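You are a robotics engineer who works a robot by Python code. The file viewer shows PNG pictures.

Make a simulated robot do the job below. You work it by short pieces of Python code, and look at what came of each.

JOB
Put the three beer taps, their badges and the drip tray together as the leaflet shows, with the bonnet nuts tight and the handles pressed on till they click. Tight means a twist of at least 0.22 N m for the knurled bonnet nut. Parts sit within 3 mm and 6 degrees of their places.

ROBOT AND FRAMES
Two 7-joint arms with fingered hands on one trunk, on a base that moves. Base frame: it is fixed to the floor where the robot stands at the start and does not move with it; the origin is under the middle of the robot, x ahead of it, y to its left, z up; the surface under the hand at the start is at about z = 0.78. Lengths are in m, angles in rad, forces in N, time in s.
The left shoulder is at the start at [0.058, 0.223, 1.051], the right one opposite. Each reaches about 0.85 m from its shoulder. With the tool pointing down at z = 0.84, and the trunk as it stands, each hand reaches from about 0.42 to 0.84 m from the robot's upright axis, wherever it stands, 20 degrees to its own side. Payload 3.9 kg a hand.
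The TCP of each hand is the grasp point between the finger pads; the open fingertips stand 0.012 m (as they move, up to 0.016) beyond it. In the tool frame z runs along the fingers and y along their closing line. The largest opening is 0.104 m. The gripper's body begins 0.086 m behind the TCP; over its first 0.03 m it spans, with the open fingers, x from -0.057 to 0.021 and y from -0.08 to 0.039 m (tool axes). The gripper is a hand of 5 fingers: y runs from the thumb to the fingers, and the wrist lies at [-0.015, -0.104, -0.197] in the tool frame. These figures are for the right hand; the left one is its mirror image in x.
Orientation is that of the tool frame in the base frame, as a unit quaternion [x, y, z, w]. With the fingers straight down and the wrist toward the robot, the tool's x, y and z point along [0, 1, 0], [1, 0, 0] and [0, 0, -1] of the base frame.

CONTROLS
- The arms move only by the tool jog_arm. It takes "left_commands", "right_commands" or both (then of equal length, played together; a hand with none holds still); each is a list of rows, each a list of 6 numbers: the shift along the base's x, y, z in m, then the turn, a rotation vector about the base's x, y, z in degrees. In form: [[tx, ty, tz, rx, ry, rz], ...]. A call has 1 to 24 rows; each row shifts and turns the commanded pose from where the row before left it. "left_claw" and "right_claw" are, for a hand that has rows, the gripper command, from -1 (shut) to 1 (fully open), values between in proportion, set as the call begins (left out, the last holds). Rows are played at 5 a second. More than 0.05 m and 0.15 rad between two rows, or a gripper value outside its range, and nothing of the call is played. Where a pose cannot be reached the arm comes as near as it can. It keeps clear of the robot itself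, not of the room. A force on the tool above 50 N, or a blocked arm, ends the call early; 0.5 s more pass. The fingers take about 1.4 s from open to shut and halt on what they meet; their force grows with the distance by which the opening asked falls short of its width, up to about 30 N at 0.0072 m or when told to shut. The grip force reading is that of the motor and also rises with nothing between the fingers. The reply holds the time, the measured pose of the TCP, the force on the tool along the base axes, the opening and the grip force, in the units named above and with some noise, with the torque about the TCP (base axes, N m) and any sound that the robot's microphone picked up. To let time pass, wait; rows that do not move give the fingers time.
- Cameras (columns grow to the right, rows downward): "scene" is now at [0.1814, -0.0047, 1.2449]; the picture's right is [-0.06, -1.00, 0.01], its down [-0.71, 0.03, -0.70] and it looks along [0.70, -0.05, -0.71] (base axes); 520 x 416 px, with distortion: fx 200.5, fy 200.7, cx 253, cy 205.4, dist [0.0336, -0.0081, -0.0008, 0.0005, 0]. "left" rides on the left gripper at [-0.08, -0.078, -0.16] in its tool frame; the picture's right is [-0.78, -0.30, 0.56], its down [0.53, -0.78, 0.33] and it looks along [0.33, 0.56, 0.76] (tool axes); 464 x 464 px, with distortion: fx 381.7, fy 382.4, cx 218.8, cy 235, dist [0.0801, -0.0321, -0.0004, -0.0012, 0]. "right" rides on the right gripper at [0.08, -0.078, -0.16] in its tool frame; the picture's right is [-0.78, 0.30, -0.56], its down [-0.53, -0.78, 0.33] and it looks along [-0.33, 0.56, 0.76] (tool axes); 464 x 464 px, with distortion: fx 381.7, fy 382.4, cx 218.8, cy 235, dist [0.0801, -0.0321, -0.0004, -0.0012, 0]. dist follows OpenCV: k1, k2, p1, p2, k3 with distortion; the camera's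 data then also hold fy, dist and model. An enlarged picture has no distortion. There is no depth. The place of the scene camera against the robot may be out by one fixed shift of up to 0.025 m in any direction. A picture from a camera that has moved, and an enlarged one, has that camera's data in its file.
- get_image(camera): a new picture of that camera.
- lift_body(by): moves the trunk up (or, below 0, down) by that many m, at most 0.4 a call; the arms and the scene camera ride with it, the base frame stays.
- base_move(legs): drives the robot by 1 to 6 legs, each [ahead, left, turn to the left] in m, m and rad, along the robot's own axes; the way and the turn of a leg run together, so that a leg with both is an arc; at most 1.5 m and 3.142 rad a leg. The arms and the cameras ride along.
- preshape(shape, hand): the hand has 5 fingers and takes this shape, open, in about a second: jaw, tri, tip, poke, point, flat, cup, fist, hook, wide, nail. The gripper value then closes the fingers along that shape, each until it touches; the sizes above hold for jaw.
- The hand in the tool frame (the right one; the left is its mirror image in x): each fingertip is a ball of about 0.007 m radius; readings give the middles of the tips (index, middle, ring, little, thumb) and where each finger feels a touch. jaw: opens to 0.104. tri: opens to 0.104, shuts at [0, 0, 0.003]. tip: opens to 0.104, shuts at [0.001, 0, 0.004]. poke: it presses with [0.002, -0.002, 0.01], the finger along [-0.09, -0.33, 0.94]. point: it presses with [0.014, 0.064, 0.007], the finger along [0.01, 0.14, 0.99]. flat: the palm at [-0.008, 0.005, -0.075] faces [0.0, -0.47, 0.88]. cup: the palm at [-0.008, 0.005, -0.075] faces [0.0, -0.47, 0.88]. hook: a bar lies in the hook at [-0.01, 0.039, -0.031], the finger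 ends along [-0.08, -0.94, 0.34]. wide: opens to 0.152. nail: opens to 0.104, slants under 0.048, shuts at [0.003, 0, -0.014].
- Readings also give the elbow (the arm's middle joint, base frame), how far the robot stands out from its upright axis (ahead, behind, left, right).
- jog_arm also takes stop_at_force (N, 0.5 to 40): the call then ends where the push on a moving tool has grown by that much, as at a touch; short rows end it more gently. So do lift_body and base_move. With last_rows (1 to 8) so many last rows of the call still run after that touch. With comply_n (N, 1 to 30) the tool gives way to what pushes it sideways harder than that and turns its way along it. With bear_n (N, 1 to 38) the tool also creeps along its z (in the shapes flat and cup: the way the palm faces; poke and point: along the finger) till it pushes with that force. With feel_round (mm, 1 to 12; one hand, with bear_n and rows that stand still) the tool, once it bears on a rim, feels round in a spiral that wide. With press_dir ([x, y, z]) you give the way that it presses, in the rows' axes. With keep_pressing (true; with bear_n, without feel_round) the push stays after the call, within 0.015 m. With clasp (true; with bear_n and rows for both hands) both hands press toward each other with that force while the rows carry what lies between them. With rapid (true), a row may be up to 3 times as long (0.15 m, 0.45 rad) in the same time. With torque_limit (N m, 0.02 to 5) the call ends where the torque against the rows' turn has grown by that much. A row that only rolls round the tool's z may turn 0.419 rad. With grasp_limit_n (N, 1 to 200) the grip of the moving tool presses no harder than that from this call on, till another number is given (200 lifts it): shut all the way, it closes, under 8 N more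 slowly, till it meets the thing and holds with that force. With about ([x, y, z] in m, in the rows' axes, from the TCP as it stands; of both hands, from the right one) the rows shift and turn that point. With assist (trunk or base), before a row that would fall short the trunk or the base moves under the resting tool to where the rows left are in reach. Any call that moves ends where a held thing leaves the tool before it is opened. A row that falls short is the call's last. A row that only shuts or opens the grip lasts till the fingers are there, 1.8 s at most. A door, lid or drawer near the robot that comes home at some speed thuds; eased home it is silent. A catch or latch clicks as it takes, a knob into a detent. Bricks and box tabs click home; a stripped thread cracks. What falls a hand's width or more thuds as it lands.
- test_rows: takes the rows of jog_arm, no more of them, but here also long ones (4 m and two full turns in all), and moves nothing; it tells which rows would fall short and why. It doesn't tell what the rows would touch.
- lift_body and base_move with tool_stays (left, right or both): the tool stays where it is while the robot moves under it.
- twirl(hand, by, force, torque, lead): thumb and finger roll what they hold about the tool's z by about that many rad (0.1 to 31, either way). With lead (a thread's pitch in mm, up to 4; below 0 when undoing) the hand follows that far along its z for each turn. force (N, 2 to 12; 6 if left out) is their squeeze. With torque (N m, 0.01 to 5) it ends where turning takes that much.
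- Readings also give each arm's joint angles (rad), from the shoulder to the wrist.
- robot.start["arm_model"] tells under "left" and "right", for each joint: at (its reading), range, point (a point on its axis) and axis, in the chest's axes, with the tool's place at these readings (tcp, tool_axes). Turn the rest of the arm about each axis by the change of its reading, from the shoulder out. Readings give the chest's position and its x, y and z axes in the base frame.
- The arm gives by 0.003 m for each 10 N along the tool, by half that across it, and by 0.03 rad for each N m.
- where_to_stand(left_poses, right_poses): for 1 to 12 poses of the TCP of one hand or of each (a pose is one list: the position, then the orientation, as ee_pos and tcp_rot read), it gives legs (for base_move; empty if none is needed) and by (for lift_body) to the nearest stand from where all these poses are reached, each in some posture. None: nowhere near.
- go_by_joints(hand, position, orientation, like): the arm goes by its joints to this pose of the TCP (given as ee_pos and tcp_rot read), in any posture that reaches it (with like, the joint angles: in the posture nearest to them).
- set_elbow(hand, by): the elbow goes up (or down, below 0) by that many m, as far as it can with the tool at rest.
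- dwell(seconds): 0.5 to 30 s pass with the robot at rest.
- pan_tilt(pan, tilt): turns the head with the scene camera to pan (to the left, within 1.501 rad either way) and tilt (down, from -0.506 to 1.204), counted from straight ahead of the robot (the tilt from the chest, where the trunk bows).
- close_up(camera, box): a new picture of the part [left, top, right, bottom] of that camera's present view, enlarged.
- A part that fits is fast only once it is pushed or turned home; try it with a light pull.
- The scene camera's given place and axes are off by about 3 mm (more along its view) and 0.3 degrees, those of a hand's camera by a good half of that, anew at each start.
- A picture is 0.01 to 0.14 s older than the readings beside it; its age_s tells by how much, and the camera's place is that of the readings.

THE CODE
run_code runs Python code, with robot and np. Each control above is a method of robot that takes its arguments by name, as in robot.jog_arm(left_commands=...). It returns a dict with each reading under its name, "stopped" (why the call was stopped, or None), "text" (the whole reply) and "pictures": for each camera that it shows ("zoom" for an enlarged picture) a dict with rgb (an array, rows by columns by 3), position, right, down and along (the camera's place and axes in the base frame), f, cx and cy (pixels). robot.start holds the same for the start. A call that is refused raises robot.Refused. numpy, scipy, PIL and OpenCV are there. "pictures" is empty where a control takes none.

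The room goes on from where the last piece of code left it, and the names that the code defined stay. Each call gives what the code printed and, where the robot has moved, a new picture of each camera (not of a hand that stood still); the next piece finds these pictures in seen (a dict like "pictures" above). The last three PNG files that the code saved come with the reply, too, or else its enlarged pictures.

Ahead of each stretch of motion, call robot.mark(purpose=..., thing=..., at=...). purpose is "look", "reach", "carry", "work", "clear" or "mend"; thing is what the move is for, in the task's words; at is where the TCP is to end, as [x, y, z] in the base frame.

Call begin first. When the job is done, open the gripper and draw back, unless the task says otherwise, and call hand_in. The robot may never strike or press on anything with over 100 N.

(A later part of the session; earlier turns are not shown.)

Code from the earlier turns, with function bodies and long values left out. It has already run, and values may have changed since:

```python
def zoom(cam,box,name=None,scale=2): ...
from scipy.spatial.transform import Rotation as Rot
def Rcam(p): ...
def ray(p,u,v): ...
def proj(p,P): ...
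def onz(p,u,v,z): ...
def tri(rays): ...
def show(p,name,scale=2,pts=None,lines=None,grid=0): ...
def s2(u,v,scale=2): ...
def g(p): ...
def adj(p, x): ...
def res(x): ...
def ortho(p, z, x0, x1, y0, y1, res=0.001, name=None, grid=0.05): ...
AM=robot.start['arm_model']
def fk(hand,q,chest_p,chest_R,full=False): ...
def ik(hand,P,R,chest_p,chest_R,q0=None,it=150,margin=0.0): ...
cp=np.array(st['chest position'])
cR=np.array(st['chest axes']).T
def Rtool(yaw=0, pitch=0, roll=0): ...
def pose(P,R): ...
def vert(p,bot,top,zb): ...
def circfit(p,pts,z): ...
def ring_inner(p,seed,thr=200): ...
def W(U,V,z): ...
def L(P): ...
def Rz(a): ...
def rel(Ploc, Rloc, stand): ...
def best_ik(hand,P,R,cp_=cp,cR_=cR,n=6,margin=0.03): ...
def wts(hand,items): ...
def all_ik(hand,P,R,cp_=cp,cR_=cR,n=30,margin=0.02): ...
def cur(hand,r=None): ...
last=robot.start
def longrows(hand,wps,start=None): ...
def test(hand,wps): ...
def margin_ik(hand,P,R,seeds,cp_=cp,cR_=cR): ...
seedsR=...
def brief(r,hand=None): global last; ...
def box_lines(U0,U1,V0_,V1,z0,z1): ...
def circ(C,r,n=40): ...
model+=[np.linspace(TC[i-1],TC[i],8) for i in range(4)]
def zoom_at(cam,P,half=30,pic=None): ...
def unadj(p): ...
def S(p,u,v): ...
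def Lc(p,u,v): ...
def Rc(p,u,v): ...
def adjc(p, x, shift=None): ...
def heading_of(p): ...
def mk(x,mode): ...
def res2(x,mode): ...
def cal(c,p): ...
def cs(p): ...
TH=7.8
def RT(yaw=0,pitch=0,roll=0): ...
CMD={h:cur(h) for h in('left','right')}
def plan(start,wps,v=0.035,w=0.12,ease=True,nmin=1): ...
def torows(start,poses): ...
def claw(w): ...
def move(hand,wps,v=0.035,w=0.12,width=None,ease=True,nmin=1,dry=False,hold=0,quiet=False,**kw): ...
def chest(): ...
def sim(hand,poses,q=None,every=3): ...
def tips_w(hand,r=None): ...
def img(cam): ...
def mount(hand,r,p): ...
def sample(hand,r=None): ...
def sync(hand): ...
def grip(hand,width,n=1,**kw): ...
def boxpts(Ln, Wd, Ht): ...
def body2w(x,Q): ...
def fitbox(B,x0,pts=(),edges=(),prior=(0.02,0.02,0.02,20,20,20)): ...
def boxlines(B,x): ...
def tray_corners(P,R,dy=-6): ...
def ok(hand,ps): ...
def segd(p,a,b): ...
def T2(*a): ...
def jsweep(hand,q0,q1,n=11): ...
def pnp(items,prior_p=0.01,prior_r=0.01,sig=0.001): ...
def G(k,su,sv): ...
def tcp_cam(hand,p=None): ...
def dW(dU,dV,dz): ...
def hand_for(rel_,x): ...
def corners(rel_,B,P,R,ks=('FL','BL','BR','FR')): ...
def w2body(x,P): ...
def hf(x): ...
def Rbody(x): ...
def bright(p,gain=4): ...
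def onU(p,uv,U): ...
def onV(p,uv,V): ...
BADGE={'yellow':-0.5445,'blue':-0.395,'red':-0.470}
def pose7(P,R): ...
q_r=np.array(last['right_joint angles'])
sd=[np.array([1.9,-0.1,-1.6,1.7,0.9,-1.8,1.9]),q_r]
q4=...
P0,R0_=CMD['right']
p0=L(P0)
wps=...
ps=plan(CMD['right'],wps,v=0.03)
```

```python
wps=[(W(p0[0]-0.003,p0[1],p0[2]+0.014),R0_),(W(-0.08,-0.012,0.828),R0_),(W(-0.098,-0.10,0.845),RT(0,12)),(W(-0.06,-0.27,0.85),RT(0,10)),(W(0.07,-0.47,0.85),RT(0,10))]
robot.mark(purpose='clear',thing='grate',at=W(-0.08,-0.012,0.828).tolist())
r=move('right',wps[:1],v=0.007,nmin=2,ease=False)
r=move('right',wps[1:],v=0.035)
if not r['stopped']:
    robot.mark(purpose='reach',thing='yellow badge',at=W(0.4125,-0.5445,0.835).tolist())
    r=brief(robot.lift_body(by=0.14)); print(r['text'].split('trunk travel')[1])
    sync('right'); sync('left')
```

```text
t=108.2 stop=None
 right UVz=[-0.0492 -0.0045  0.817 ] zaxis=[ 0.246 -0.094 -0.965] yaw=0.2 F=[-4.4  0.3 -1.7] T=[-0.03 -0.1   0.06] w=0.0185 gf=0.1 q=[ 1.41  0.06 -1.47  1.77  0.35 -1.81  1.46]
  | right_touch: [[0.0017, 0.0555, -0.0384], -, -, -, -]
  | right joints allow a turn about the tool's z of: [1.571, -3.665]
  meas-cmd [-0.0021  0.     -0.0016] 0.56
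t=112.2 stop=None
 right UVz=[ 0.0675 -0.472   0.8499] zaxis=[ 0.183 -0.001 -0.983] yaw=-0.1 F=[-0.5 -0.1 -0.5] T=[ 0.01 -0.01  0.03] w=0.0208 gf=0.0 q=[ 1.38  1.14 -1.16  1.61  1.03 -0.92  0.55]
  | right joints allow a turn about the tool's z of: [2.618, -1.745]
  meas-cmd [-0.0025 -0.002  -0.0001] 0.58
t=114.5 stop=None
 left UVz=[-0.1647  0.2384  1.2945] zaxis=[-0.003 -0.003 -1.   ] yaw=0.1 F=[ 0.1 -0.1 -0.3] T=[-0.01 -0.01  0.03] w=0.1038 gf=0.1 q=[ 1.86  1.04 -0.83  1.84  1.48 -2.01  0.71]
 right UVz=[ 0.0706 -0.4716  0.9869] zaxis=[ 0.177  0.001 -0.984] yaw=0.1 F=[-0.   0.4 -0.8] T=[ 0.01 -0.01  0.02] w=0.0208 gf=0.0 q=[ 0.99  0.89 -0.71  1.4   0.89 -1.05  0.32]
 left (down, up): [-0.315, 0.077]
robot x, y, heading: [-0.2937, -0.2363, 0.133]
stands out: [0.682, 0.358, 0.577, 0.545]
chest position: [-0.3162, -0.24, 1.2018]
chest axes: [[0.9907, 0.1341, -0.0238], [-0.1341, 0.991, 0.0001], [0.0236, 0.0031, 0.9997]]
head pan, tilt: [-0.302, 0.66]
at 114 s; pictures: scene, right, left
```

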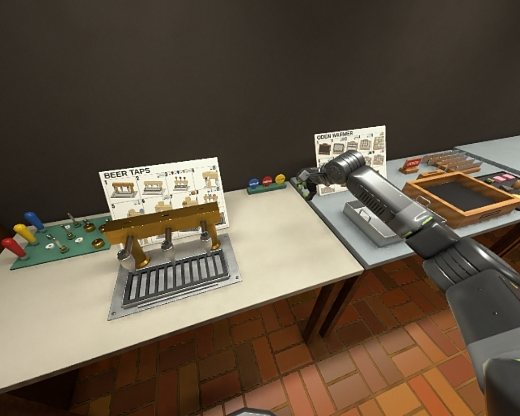

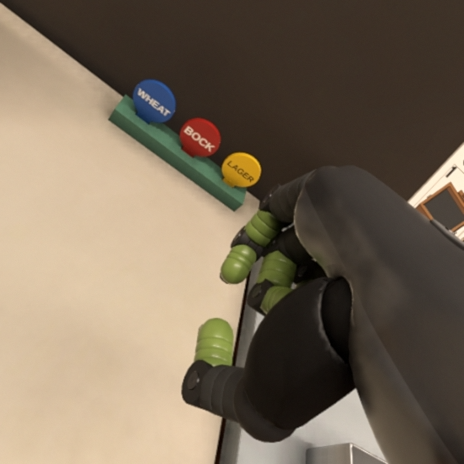

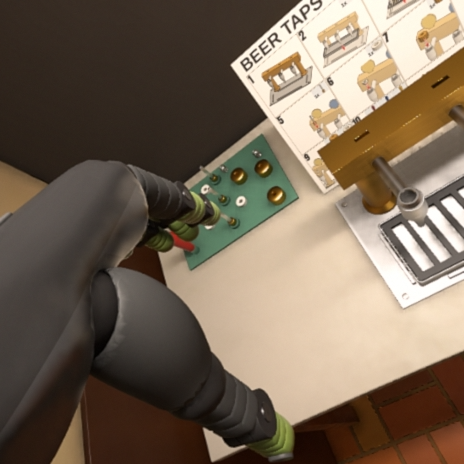

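```python
def chest_rel():
    x,y,h=last['robot x, y, heading']; c,R=chest(); Rh=Rz(-np.degrees(h)); return Rh@(c-[x,y,0]),Rh@R
cp2,cR2=chest_rel(); print(cp2,cR2)
def stand_now():
    x,y,h=last['robot x, y, heading']; return np.r_[L([x,y,0])[:2],np.degrees(h)-TH]
print(stand_now())
for pit in (12,):
  for stand in ((-0.27,-0.075,0),(-0.26,-0.08,0),(-0.25,-0.075,0),(-0.26,-0.06,0),(-0.28,-0.09,0)):
    out=[]
    for P in [(0.4125,-0.5445,0.835),(0.4125,-0.5445,0.90),(0.1086,0.1105,1.01),(0.1086,0.1105,1.06),(0.1086,0.001,1.05),(0.1086,-0.108,1.01),(0.1086,-0.108,1.05)]:
        Pr,Rr=rel(P,Rtool(0,pit),stand)
        m,q=margin_ik('right',Pr,Rr,sd,cp2,cR2)
        out.append(round(float(m),3))
        if P[2]==0.835: q4=None if q is None else round(q[3],2)
    print(pit,stand,out,q4)
zt=cs(zoom_at('scene',W(0.03,0,0.86),50)); show(zt,'zt.png',2,lines=model)
zm=cs(zoom_at('scene',W(0.32,0.40,0.81),42)); show(zm,'zm.png',2,grid=50)
zw=cal('left',zoom('left',[0,130,110,240])); show(zw,'zw.png',2,grid=50)
V2={'tower':zt,'mat':zm}
```

```text
[-0.0228 -0.0007  1.2018] [[ 0.9997 -0.0015  0.0238]
 [ 0.0015  1.     -0.0001]
 [-0.0238  0.0001  0.9997]]
[-0.5561 -0.0813 -0.1797]
12 (-0.27, -0.075, 0) [0.3, 0.3, 0.1, 0.1, 0.3, 0.1, 0.1] 0.57
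12 (-0.26, -0.08, 0) [0.3, 0.3, 0.1, 0.1, 0.3, 0.1, 0.1] 0.7
12 (-0.25, -0.075, 0) [0.3, 0.3, 0.1, 0.1, 0.3, 0.1, 0.1] 0.77
12 (-0.26, -0.06, 0) [0.3, 0.3, 0.1, 0.1, 0.3, 0.1, 0.1] 0.59
12 (-0.28, -0.09, 0) [0.3, 0.3, 0.1, 0.1, 0.3, 0.2, 0.2] 0.53
at 114 s; pictures: zt.png, zm.png, zw.png
```

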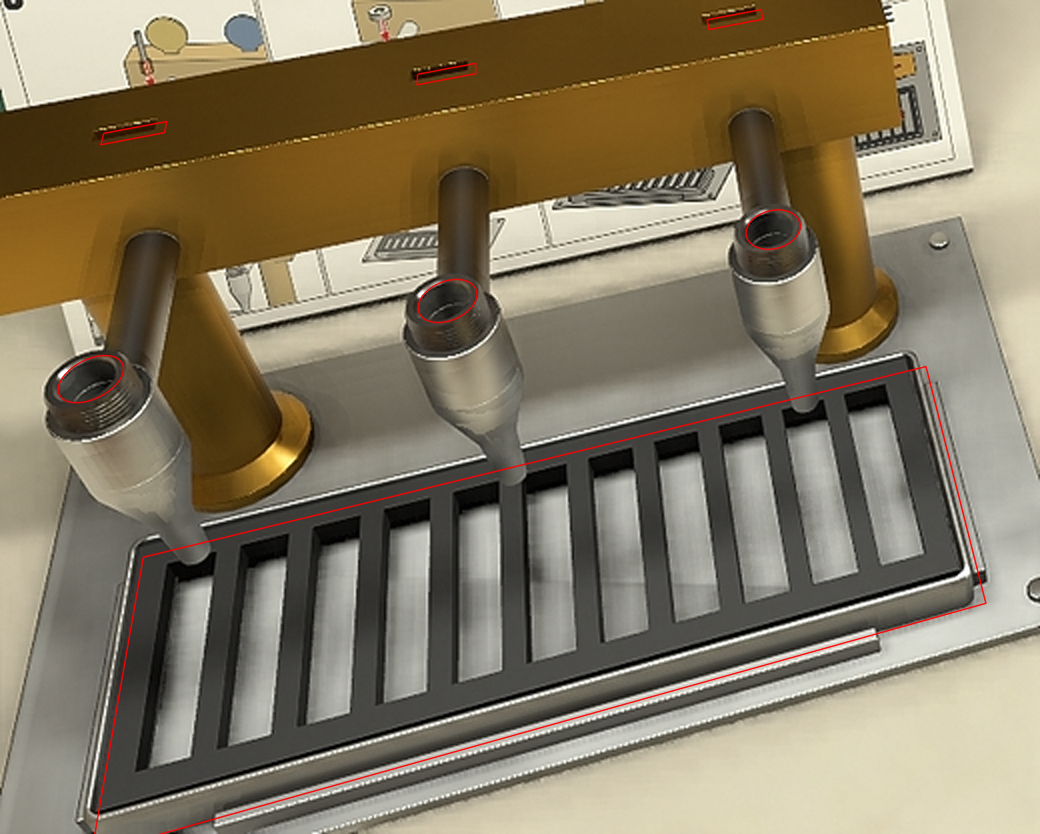

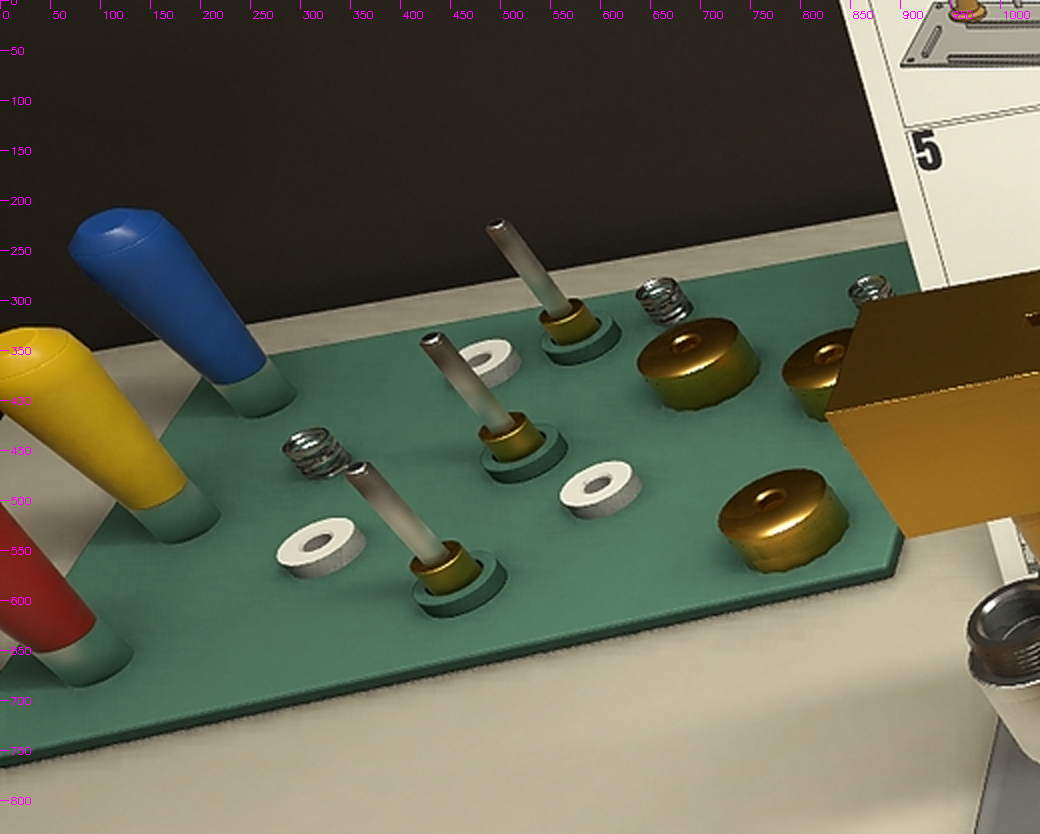

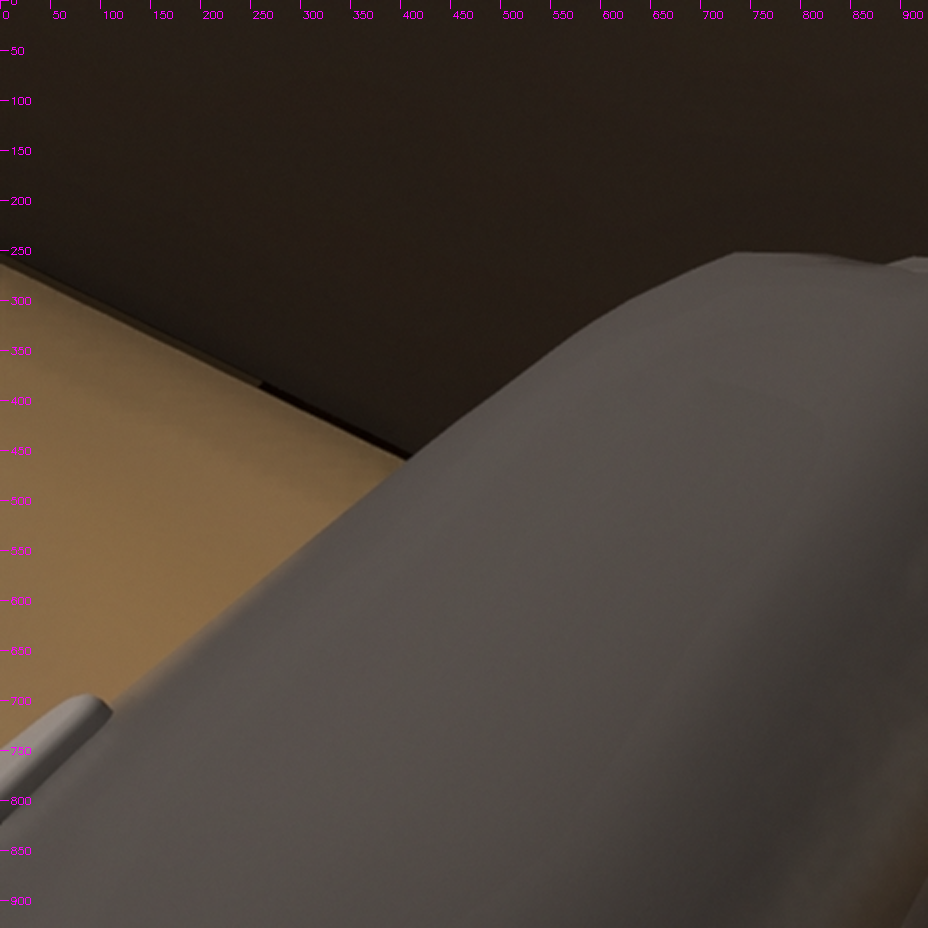

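```python
r=brief(robot.preshape(shape='tri',hand='right'),'right'); print(r['right_fingertips'])
r=brief(robot.base_move(legs=[[0.288,0.004,0.0]])); print(r['text'].split('trunk travel')[1])
sync('right'); sync('left'); print(stand_now())
r=brief(robot.pan_tilt(pan=-0.35,tilt=0.85),'right')
```

```text
t=115.4 stop=None
 right UVz=[ 0.0704 -0.4694  0.9892] zaxis=[ 0.179  0.    -0.984] yaw=-0.1 F=[-0.6 -0.3 -1. ] T=[0.01 0.04 0.02] w=0.1018 gf=0.1 q=[ 0.99  0.89 -0.71  1.4   0.89 -1.05  0.32]
[[0.0068, 0.0572, 0.0029], [-0.0093, 0.0563, 0.005], [-0.0255, -0.0074, -0.0545], [-0.0353, -0.008, -0.0619], [-0.0004, -0.0581, 0.0015]]
t=118.0 stop=None
 left UVz=[0.1275 0.244  1.2958] zaxis=[-0.002 -0.001 -1.   ] yaw=0.2 F=[ 0.9 -0.1 -0.5] T=[-0.01  0.01 -0.01] w=0.1038 gf=0.0 q=[ 1.86  1.04 -0.83  1.84  1.48 -2.01  0.71]
 right UVz=[ 0.3646 -0.4651  0.9883] zaxis=[ 0.178 -0.001 -0.984] yaw=-0.1 F=[ 0.4 -0.9 -0.3] T=[ 0.02  0.03 -0.02] w=0.0969 gf=0.1 q=[ 0.99  0.89 -0.71  1.4   0.89 -1.05  0.32]
 left (down, up): [-0.315, 0.076]
robot x, y, heading: [-0.007, -0.1938, 0.133]
stands out: [0.701, 0.357, 0.577, 0.545]
chest position: [-0.0268, -0.195, 1.2011]
chest axes: [[0.9905, 0.1357, -0.0243], [-0.1357, 0.9907, 0.0], [0.0241, 0.0033, 0.9997]]
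head pan, tilt: [-0.302, 0.66]
[-0.2662 -0.0781 -0.1797]
t=119.5 stop=None
 right UVz=[ 0.3632 -0.4652  0.9896] zaxis=[ 0.179  0.    -0.984] yaw=-0.1 F=[-0.  -0.8  0.3] T=[ 0.01  0.02 -0.02] w=0.0969 gf=0.1 q=[ 0.99  0.89 -0.71  1.4   0.89 -1.05  0.32]
at 120 s; pictures: scene, right, left
```

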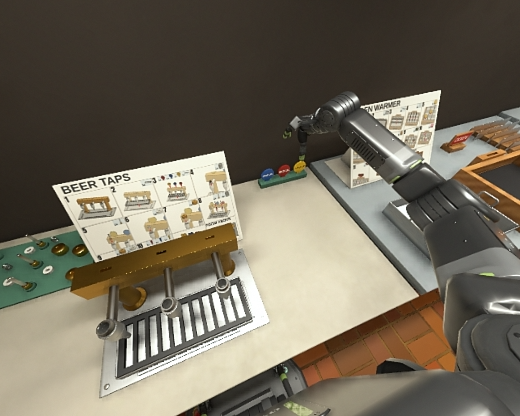

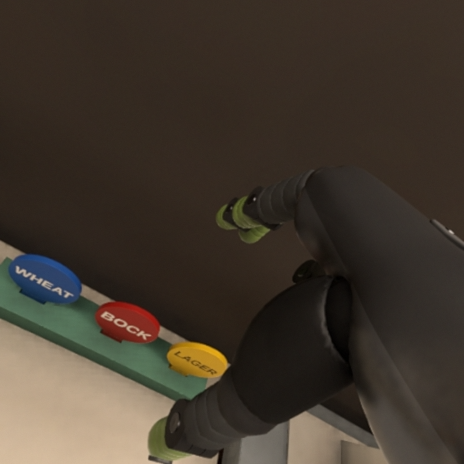

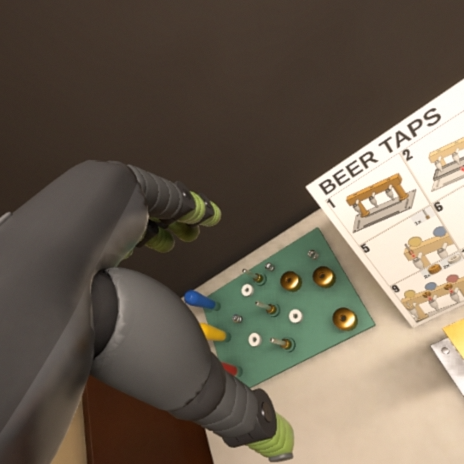

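```python
zr=cal('right',zoom('right',[0,215,240,455])); 
def badge_lines(U,V,zc,pitch=0,roll=0,yaw=0,tab=0.051,t=0.005,r=0.028):
    Rb=Rot.from_euler('zyx',[yaw,pitch,roll],degrees=True).as_matrix()
    a=np.linspace(0,2*np.pi,49); out=[]
    for s in (-1,1):
        c=np.c_[np.full(49,s*t/2),r*np.cos(a),r*np.sin(a)]
        tb=np.array([[s*t/2,0.01,-0.026],[s*t/2,0.01,-tab],[s*t/2,-0.01,-tab],[s*t/2,-0.01,-0.026]])
        for k in (c,tb):
            if s==1 and k is tb: continue
            out.append(np.array([W(*(np.array([U,V,zc])+Rb@x)) for x in k]))
    return out
BL=sum([badge_lines(0.4125,v,0.837,tab=0.032) for v in BADGE.values()],[])
show(zr,'zr.png',2,lines=BL,grid=50)
zs=cs(zoom_at('scene',W(0.413,-0.47,0.85),34)); show(zs,'zs.png',2,lines=BL,pts=tips_w('right'),grid=50)
zm=cal('left',zoom('left',[175,205,385,415])); show(zm,'zm.png',2,grid=50); V2['matL']=zm
print(L(tcp_cam('right')[0]),L(cur('right')[0]))
```

```text
[ 0.3633 -0.4639  0.9891] [ 0.3632 -0.4652  0.9896]
at 125 s; pictures: zr.png, zs.png, zm.png
```

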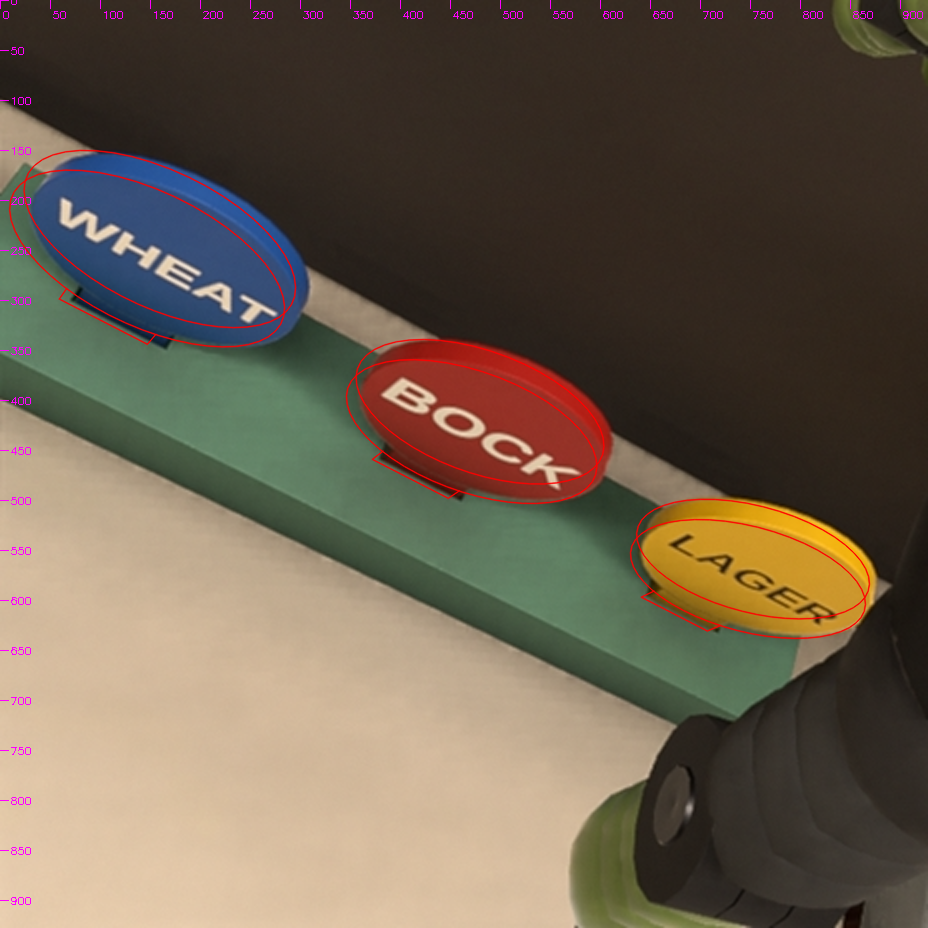

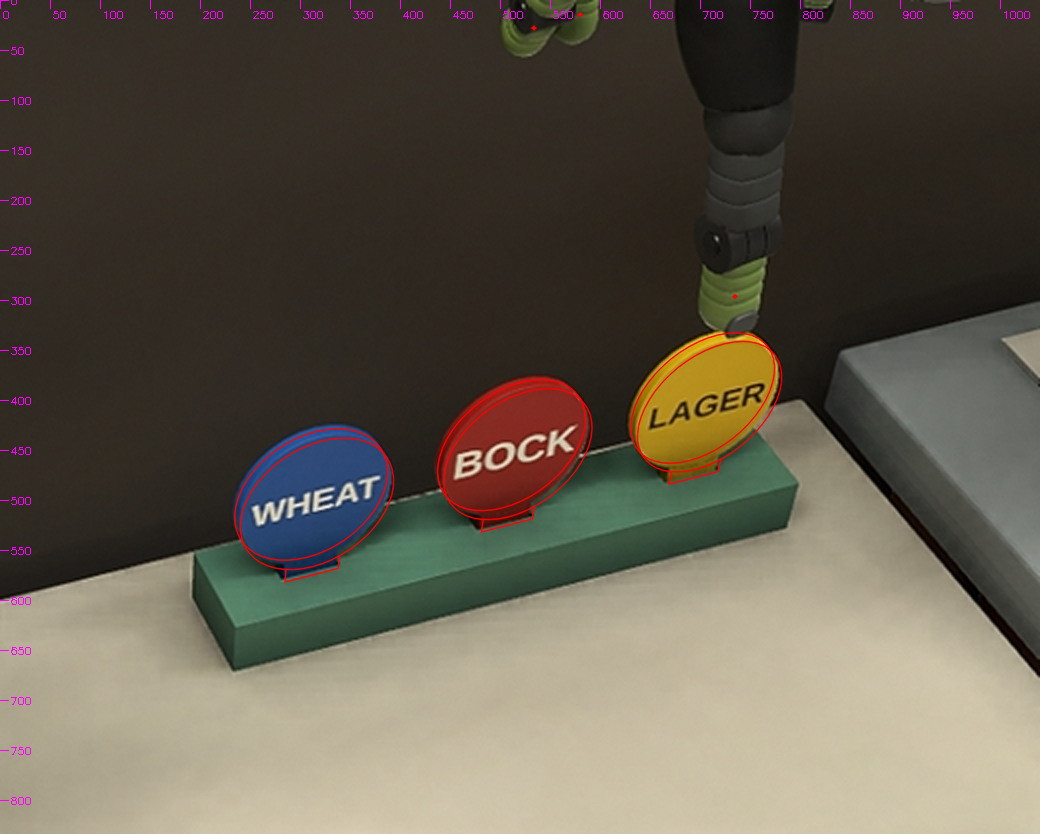

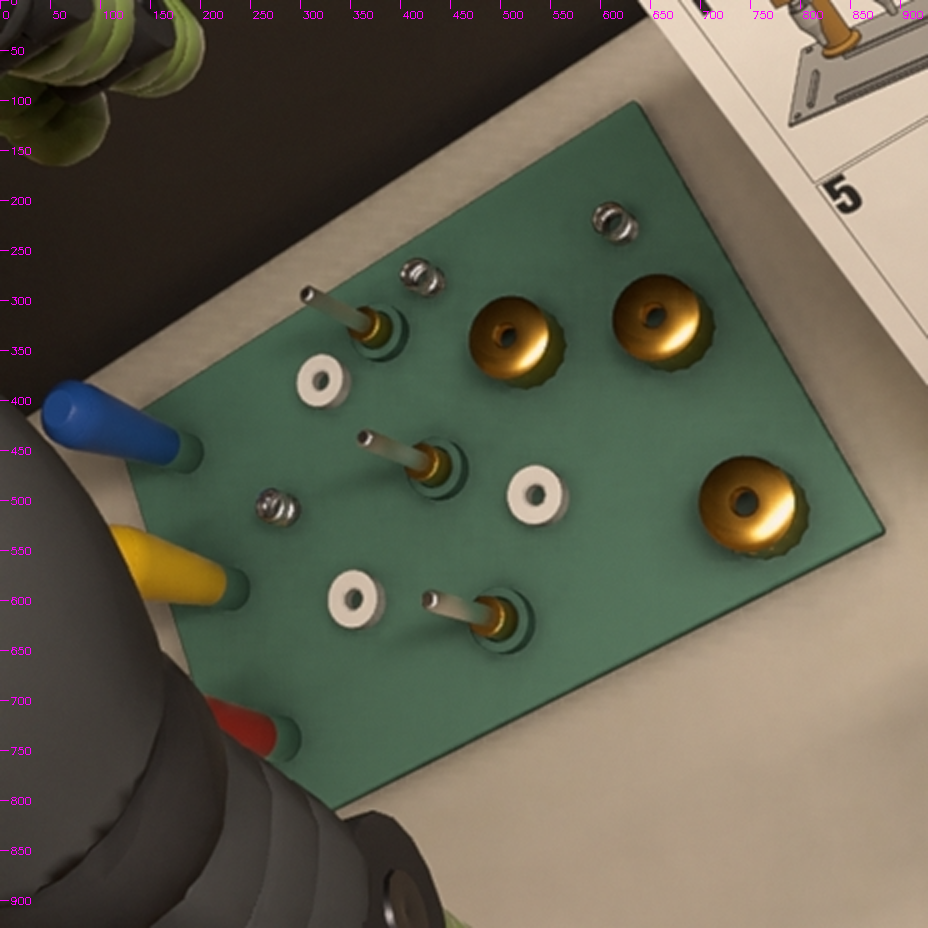

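```python
def fakecam(hand,P,R):
    sx=1 if hand=='right' else -1
    Rm=np.array([[-0.78,0.30*sx,-0.56*sx],[-0.53*sx,-0.78,0.33],[-0.33*sx,0.56,0.76]])
    return dict(position=P+R@[0.08*sx,-0.078,-0.16],right=R@Rm[0],down=R@Rm[1],along=R@Rm[2],f=381.7,cx=218.8,cy=235)
print(np.round(proj(fakecam('left',*cur('left')),[W(0.238,0.29,0.8125)])))
ql=np.array(last['left_joint angles'])
tg=[W(0.1086,v,0.985) for v in (0.1105,0.001,-0.108)]
for P,y,p in [((0.10,0.33,1.05),-60,10),((0.08,0.32,1.05),-60,20),((0.08,0.32,1.05),-70,20),((0.12,0.32,1.05),-75,15),((0.05,0.32,1.04),-60,25),((0.10,0.31,1.04),-70,25),((0.13,0.31,1.05),-85,20)]:
    R=RT(y,p); fc=fakecam('left',W(*P),R)
    m,q=margin_ik('left',W(*P),R,[ql],*chest())
    print(P,y,p,np.round(L(fc['position']),3),np.round(proj(fc,tg)).tolist(),m,None if q is None else np.round(q,2),None if q is None else np.round(L(fk('left',q,*chest(),True)[2][3]),3))
```

```text
[[339. 315.]]
(0.1, 0.33, 1.05) -60 10 [-0.022  0.381  1.194] [[315.0, 90.0], [328.0, 10.0], [337.0, -52.0]] 0.3 [ 1.17  1.67 -1.11  1.78  2.32 -1.14 -1.08] [-0.258  0.473  1.216]
(0.08, 0.32, 1.05) -60 20 [-0.053  0.391  1.174] [[315.0, 137.0], [334.0, 69.0], [348.0, 17.0]] 0.3 [ 1.33  1.77 -1.36  1.83  2.54 -1.05 -1.28] [-0.292  0.47   1.218]
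(0.08, 0.32, 1.05) -70 20 [-0.039  0.413  1.174] [[281.0, 155.0], [289.0, 95.0], [294.0, 51.0]] 0.3 [ 1.35  1.68 -1.36  1.72  2.56 -1.23 -1.38] [-0.265  0.473  1.21 ]
(0.12, 0.32, 1.05) -75 15 [0.013 0.412 1.184] [[290.0, 130.0], [284.0, 70.0], [281.0, 26.0]] 0.3 [ 1.11  1.49 -1.01  1.57  2.4  -1.36 -1.31] [-0.207  0.47   1.192]
(0.05, 0.32, 1.04) -60 25 [-0.088  0.4    1.152] [[294.0, 156.0], [318.0, 94.0], [336.0, 47.0]] 0.3 [ 1.7   1.87 -1.74  1.88  2.56 -1.08 -1.35] [-0.328  0.463  1.191]
(0.1, 0.31, 1.04) -70 25 [-0.022  0.413  1.152] [[304.0, 160.0], [312.0, 103.0], [318.0, 63.0]] 0.2 [ 1.31  1.63 -1.39  1.66  2.66 -1.18 -1.48] [-0.248  0.473  1.206]
(0.13, 0.31, 1.05) -85 20 [0.039 0.431 1.174] [[278.0, 163.0], [265.0, 115.0], [256.0, 82.0]] 0.3 [ 1.09  1.36 -0.96  1.42  2.44 -1.54 -1.43] [-0.171  0.462  1.172]
at 125 s; pictures: none, as the robot has not moved
```

```python
def move2(wl,wr,v=0.035,w=0.12,widths={},dry=False,hold=0,**kw):
    n=max(len(plan(CMD['left'],wl,v,w)),len(plan(CMD['right'],wr,v,w)))
    pl=plan(CMD['left'],wl,v,w,nmin=n); pr=plan(CMD['right'],wr,v,w,nmin=n)
    n=max(len(pl),len(pr))+hold; pl+=[pl[-1]]*(n-len(pl)); pr+=[pr[-1]]*(n-len(pr))
    if dry:
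        print(n,ok('left',pl),ok('right',pr)); return pl,pr
    widths=dict(widths)
    for ch in np.array_split(np.arange(n),int(np.ceil(n/24))):
        a={'left_commands':torows(CMD['left'],[pl[i] for i in ch]),'right_commands':torows(CMD['right'],[pr[i] for i in ch])}
        for h in list(widths): a[h+'_claw']=claw(widths.pop(h))
        r=robot.jog_arm(**a,**kw)
        if r['stopped']:
            CMD['left']=cur('left',r); CMD['right']=cur('right',r); break
        CMD['left']=pl[ch[-1]]; CMD['right']=pr[ch[-1]]
    return brief(r)
sync('left'); sync('right')
RB=RT(0,10)
wl=[(W(0.08,0.32,1.05),RT(-70,20))]; wr=[(W(0.39,-0.53,0.94),RB),(W(0.4135,-0.547,0.895),RB)]
pl,pr=move2(wl,wr,dry=True); sim('left',pl); sim('right',pr)
if ok('left',pl) and ok('right',pr):
    robot.mark(purpose='reach',thing='yellow badge',at=W(0.4135,-0.547,0.84).tolist())
    r=move2(wl,wr,widths={'right':0.026}); print(r['right_fingertips'])
    zr=cal('right',zoom('right',[130,170,340,380])); show(zr,'zr.png',2,lines=BL,pts=tips_w('right'),grid=50)
    zs=cs(zoom_at('scene',W(0.413,-0.53,0.87),30)); show(zs,'zs.png',2,lines=BL,pts=tips_w('right'),grid=50)
```

```text
13 True True
0 0.0 [ 1.81  1.09 -0.81  1.87  1.51 -1.95  0.67] tcp [0.124 0.246 1.286] elb [-0.093  0.429  1.251] wr [0.018 0.267 1.482]
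3 0.0 [ 1.52  1.39 -0.73  1.99  1.72 -1.55  0.32] tcp [0.112 0.265 1.225] elb [-0.178  0.465  1.212] wr [0.005 0.329 1.411]
6 0.0 [ 1.3   1.67 -0.86  1.98  2.07 -1.15 -0.3 ] tcp [0.1   0.285 1.16 ] elb [-0.264  0.472  1.22 ] wr [0.006 0.392 1.333]
9 0.0001 [ 1.24  1.73 -1.1   1.86  2.43 -1.1  -0.99] tcp [0.088 0.306 1.095] elb [-0.28   0.471  1.223] wr [0.021 0.448 1.254]
12 0.0 [ 1.21  1.69 -1.24  1.72  2.58 -1.22 -1.4 ] tcp [0.08 0.32 1.05] elb [-0.265  0.473  1.216] wr [0.037 0.481 1.2  ]
0 0.0 [ 0.99  0.89 -0.71  1.38  0.9  -1.04  0.3 ] tcp [ 0.365 -0.471  0.987] elb [-0.062 -0.547  1.091] wr [ 0.226 -0.486  1.163]
3 0.0001 [ 0.99  0.88 -0.71  1.25  0.95 -0.97  0.19] tcp [ 0.374 -0.502  0.97 ] elb [-0.061 -0.545  1.09 ] wr [ 0.236 -0.517  1.145]
6 0.0001 [ 1.    0.84 -0.71  1.1   1.   -0.9   0.06] tcp [ 0.387 -0.526  0.946] elb [-0.052 -0.537  1.087] wr [ 0.249 -0.541  1.122]
9 0.0 [ 1.02  0.78 -0.71  0.91  1.05 -0.83 -0.08] tcp [ 0.402 -0.541  0.918] elb [-0.037 -0.521  1.083] wr [ 0.264 -0.556  1.094]
12 0.0001 [ 1.05  0.71 -0.71  0.75  1.09 -0.77 -0.2 ] tcp [ 0.413 -0.547  0.895] elb [-0.021 -0.504  1.081] wr [ 0.276 -0.562  1.071]
t=131.7 stop=None
 left UVz=[0.08   0.3223 1.0527] zaxis=[ 0.119 -0.324 -0.939] yaw=-69.6 F=[-0.4  0.1  0.2] T=[-0.03  0.   -0.03] w=0.1038 gf=0.2 q=[ 1.26  1.69 -1.27  1.73  2.57 -1.22 -1.38]
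 right UVz=[ 0.4124 -0.5459  0.8946] zaxis=[ 0.175  0.002 -0.985] yaw=0.1 F=[ 0.   0.1 -0.2] T=[ 0.02  0.01 -0.02] w=0.0272 gf=0.0 q=[ 1.04  0.71 -0.69  0.76  1.09 -0.78 -0.2 ]
  | left joints allow a turn about the tool's z of: [2.094, -4.538]
  | right joints allow a turn about the tool's z of: [1.396, -0.349]
[[0.0091, 0.02, 0.0046], [-0.0096, 0.0199, 0.0037], [-0.0255, -0.0074, -0.0545], [-0.0353, -0.008, -0.0619], [0.0002, -0.0213, 0.0029]]
at 132 s; pictures: scene, right, left, zr.png, zs.png
```

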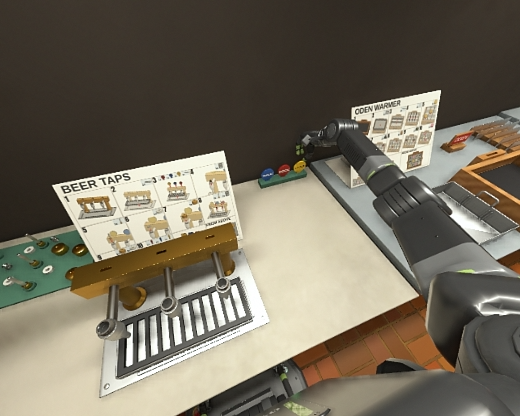

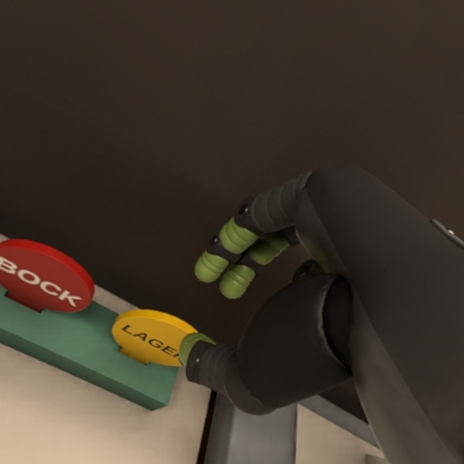

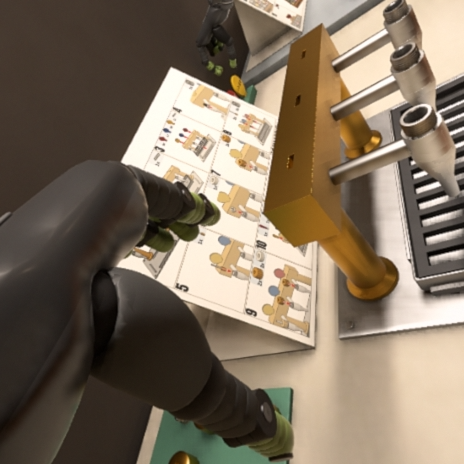

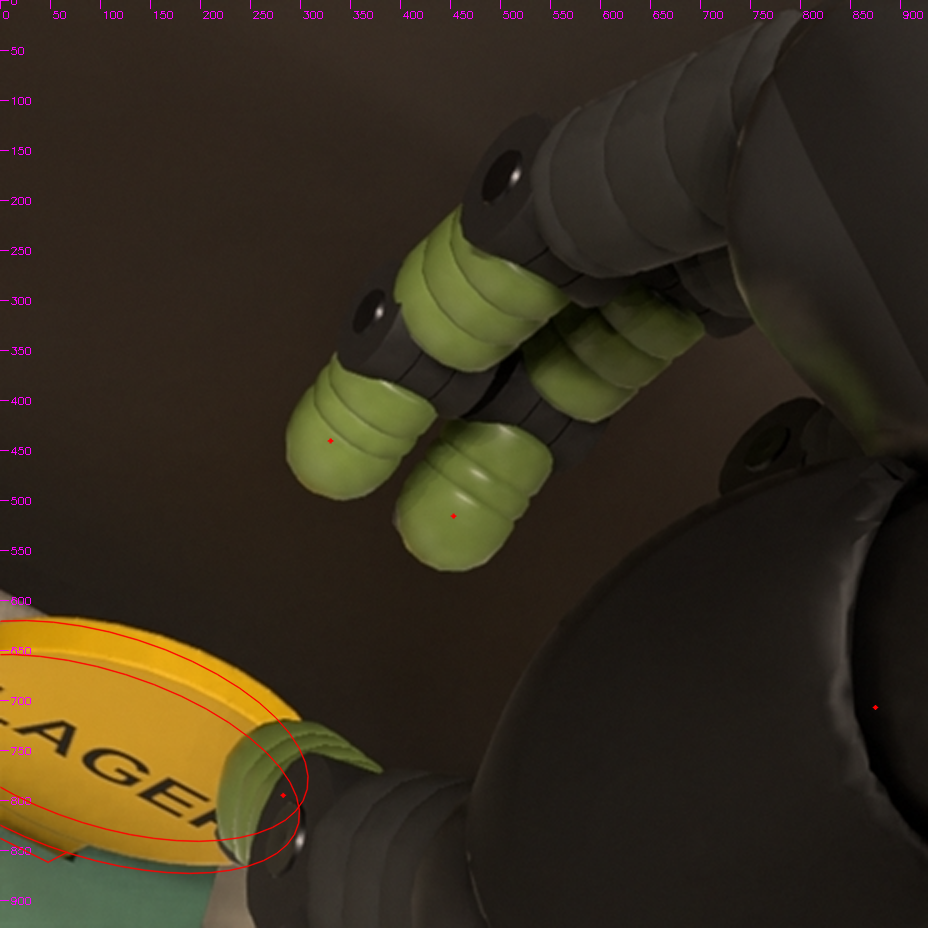

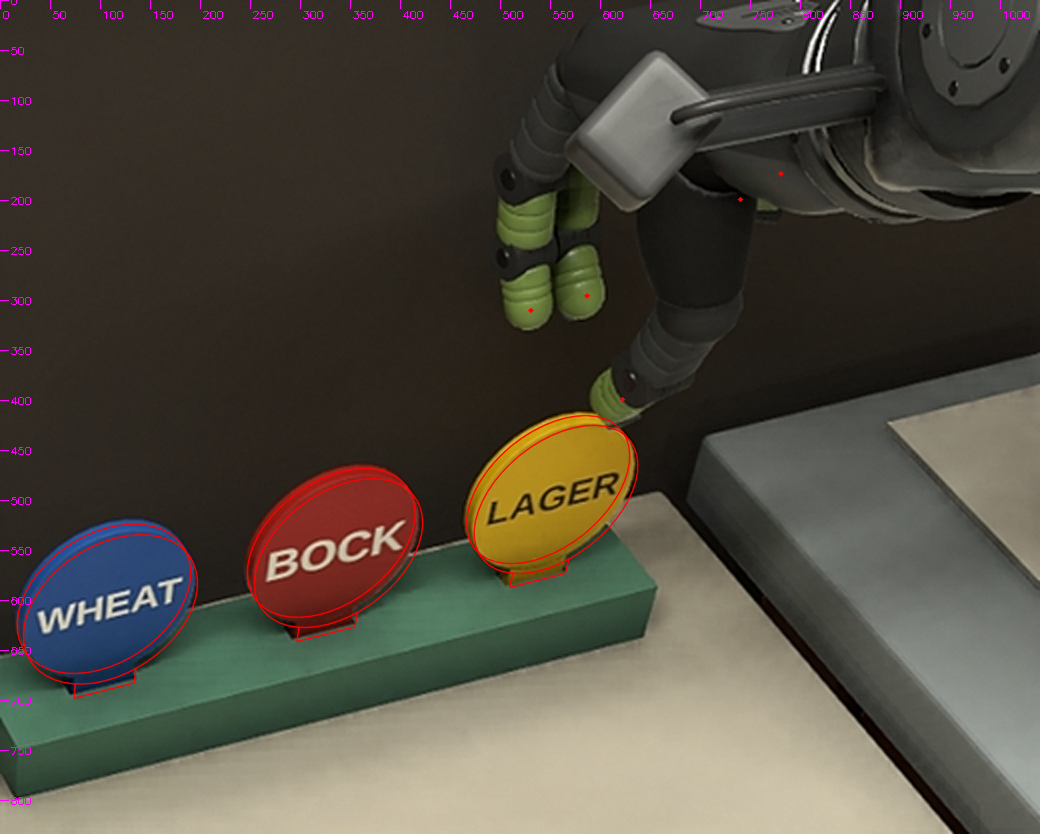

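```python
RB=RT(0,7)
r=move('right',[(W(0.414,-0.547,0.840),RB)],v=0.008,stop_at_force=4)
if not r['stopped']:
    r=grip('right',0.0,n=6,grasp_limit_n=10); print(r['right_fingertips'])
zr=cal('right',zoom('right',[90,200,300,410])); show(zr,'zr.png',2,lines=BL,pts=tips_w('right'),grid=50)
zs=cs(zoom_at('scene',W(0.413,-0.53,0.85),30)); show(zs,'zs.png',2,lines=BL,pts=tips_w('right'),grid=50)
```

```text
t=134.6 stop=None
 right UVz=[ 0.4139 -0.5465  0.8392] zaxis=[ 0.125  0.003 -0.992] yaw=0.2 F=[ 0.2  0.3 -0.5] T=[ 0.   -0.04 -0.01] w=0.0272 gf=0.0 q=[ 1.06  0.6  -0.66  0.5   1.14 -0.71 -0.39]
  | right joints allow a turn about the tool's z of: [0.0, 0.0]
  meas-cmd [-0.0001  0.0005 -0.0008] 0.28
t=137.3 stop=None
 right UVz=[ 0.4139 -0.5465  0.839 ] zaxis=[ 0.125  0.003 -0.992] yaw=0.2 F=[ 0.5 -0.6 -0.5] T=[-0.01 -0.01  0.  ] w=0.0024 gf=10.1 q=[ 1.06  0.6  -0.67  0.5   1.14 -0.71 -0.39]
  | left_mean force: [-0.15, -0.01, 0.26]
  | right_mean force: [0.16, -0.18, 0.15]
  | right_touch: [[0.0073, 0.0017, 0.0032], [-0.0079, 0.0013, 0.0031], -, -, [-0.0005, -0.003, 0.0025]]
  | right joints allow a turn about the tool's z of: [0.0, 0.0]
[[0.0081, 0.0066, 0.0042], [-0.0095, 0.005, 0.0037], [-0.0255, -0.0049, -0.0657], [-0.0366, -0.0066, -0.069], [0.0002, -0.0101, 0.0013]]
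at 137 s; pictures: scene, right, zr.png, zs.png
```

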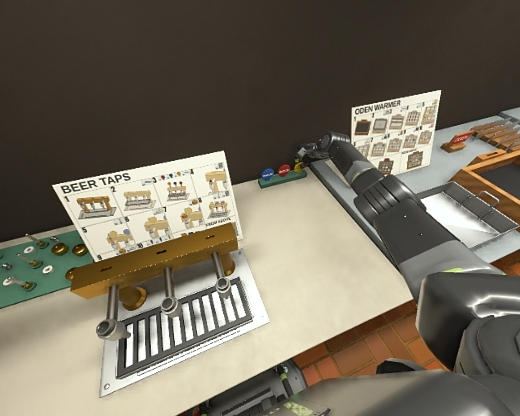

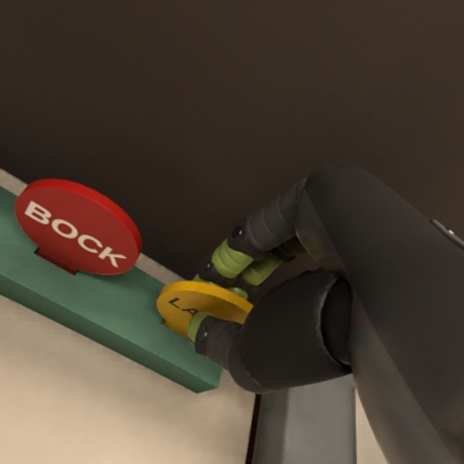

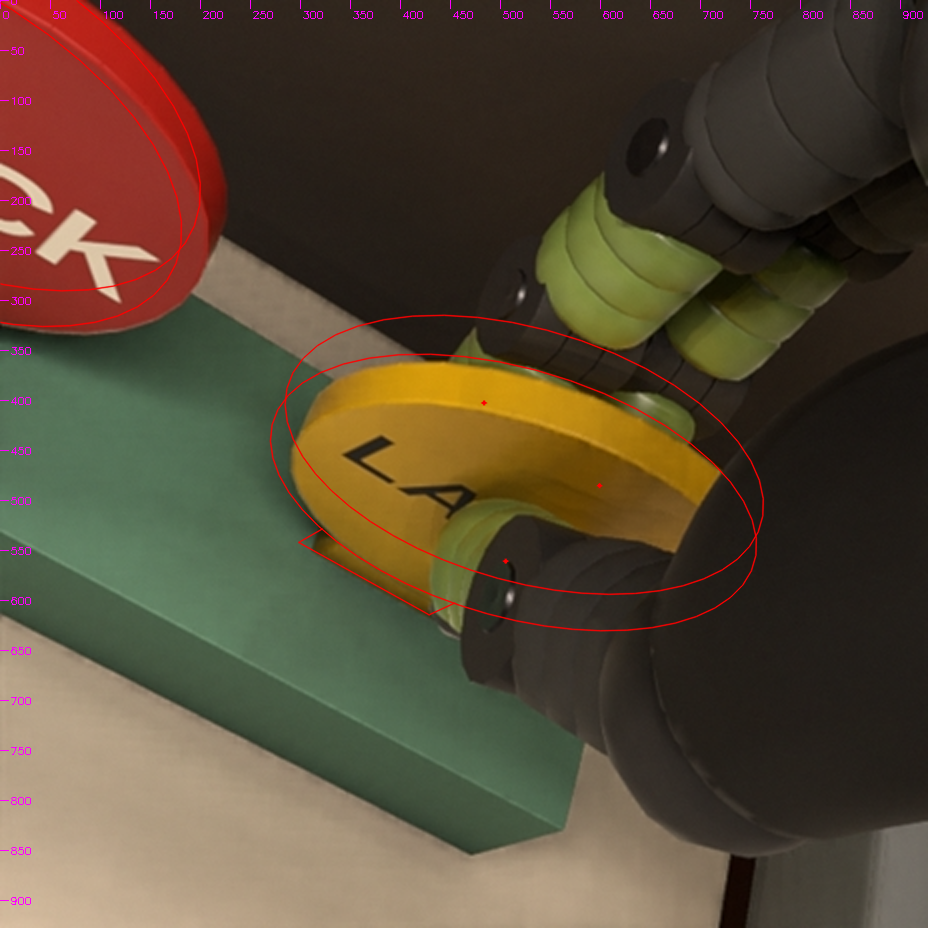

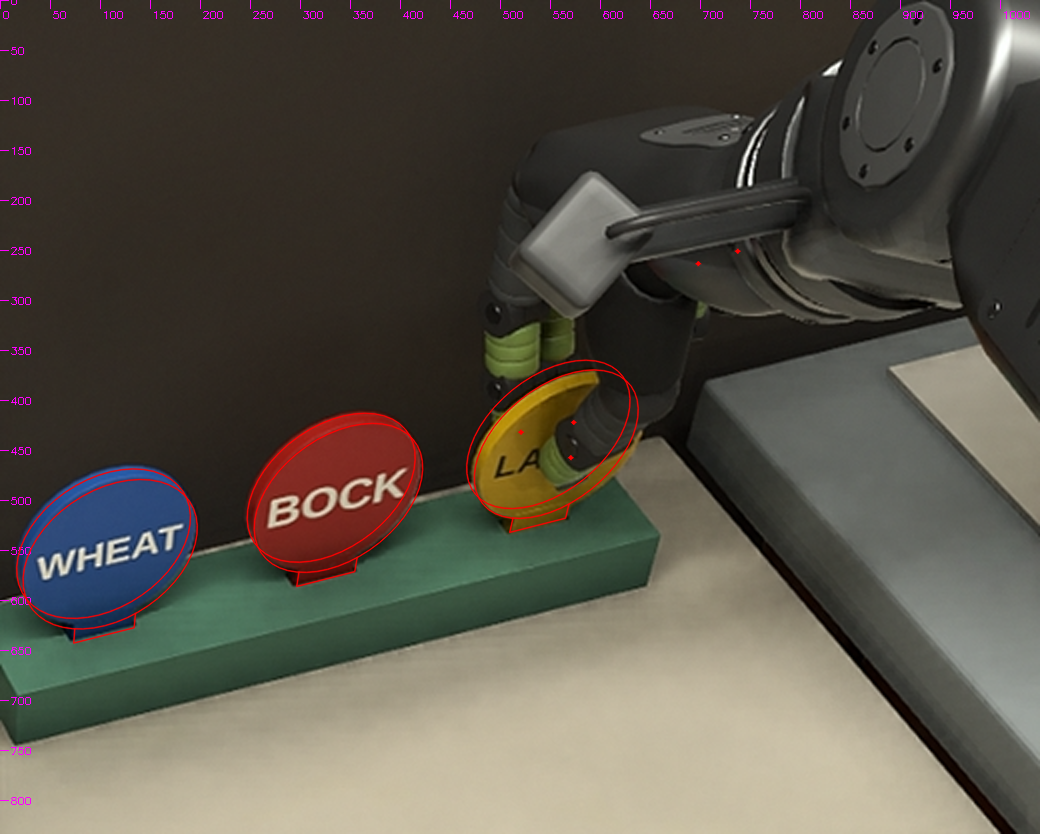

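```python
robot.mark(purpose='carry',thing='yellow badge',at=W(0.1086,0.1105,1.013).tolist())
r=move('right',[(W(0.413,-0.547,0.862),RB),(W(0.408,-0.547,0.885),RB)],v=0.008,stop_at_force=8); print(r['right_fingertips'])
zr=cal('right',zoom('right',[110,230,270,390])); show(zr,'zr.png',2,grid=50)
zs=cs(zoom_at('scene',W(0.408,-0.547,0.87),22)); show(zs,'zs.png',2,grid=50)
```

```text
t=139.9 stop=None
 right UVz=[ 0.4061 -0.5455  0.8846] zaxis=[ 0.125  0.003 -0.992] yaw=0.2 F=[-0.1 -1.1  0.6] T=[-0.01  0.   -0.03] w=0.0006 gf=10.2 q=[ 1.05  0.69 -0.68  0.72  1.08 -0.82 -0.22]
  | right_touch: [[0.0092, -0.0003, 0.004], [-0.0094, 0.0001, 0.003], -, -, [0.0001, -0.0048, 0.0029]]
  | right joints allow a turn about the tool's z of: [1.396, -0.175]
  meas-cmd [-0.0019  0.0015 -0.0004] 0.28
[[0.0094, 0.0052, 0.004], [-0.0095, 0.005, 0.0037], [-0.0251, -0.0038, -0.0656], [-0.0366, -0.0046, -0.0707], [-0.0002, -0.0094, 0.0028]]
at 140 s; pictures: scene, right, zr.png, zs.png
```

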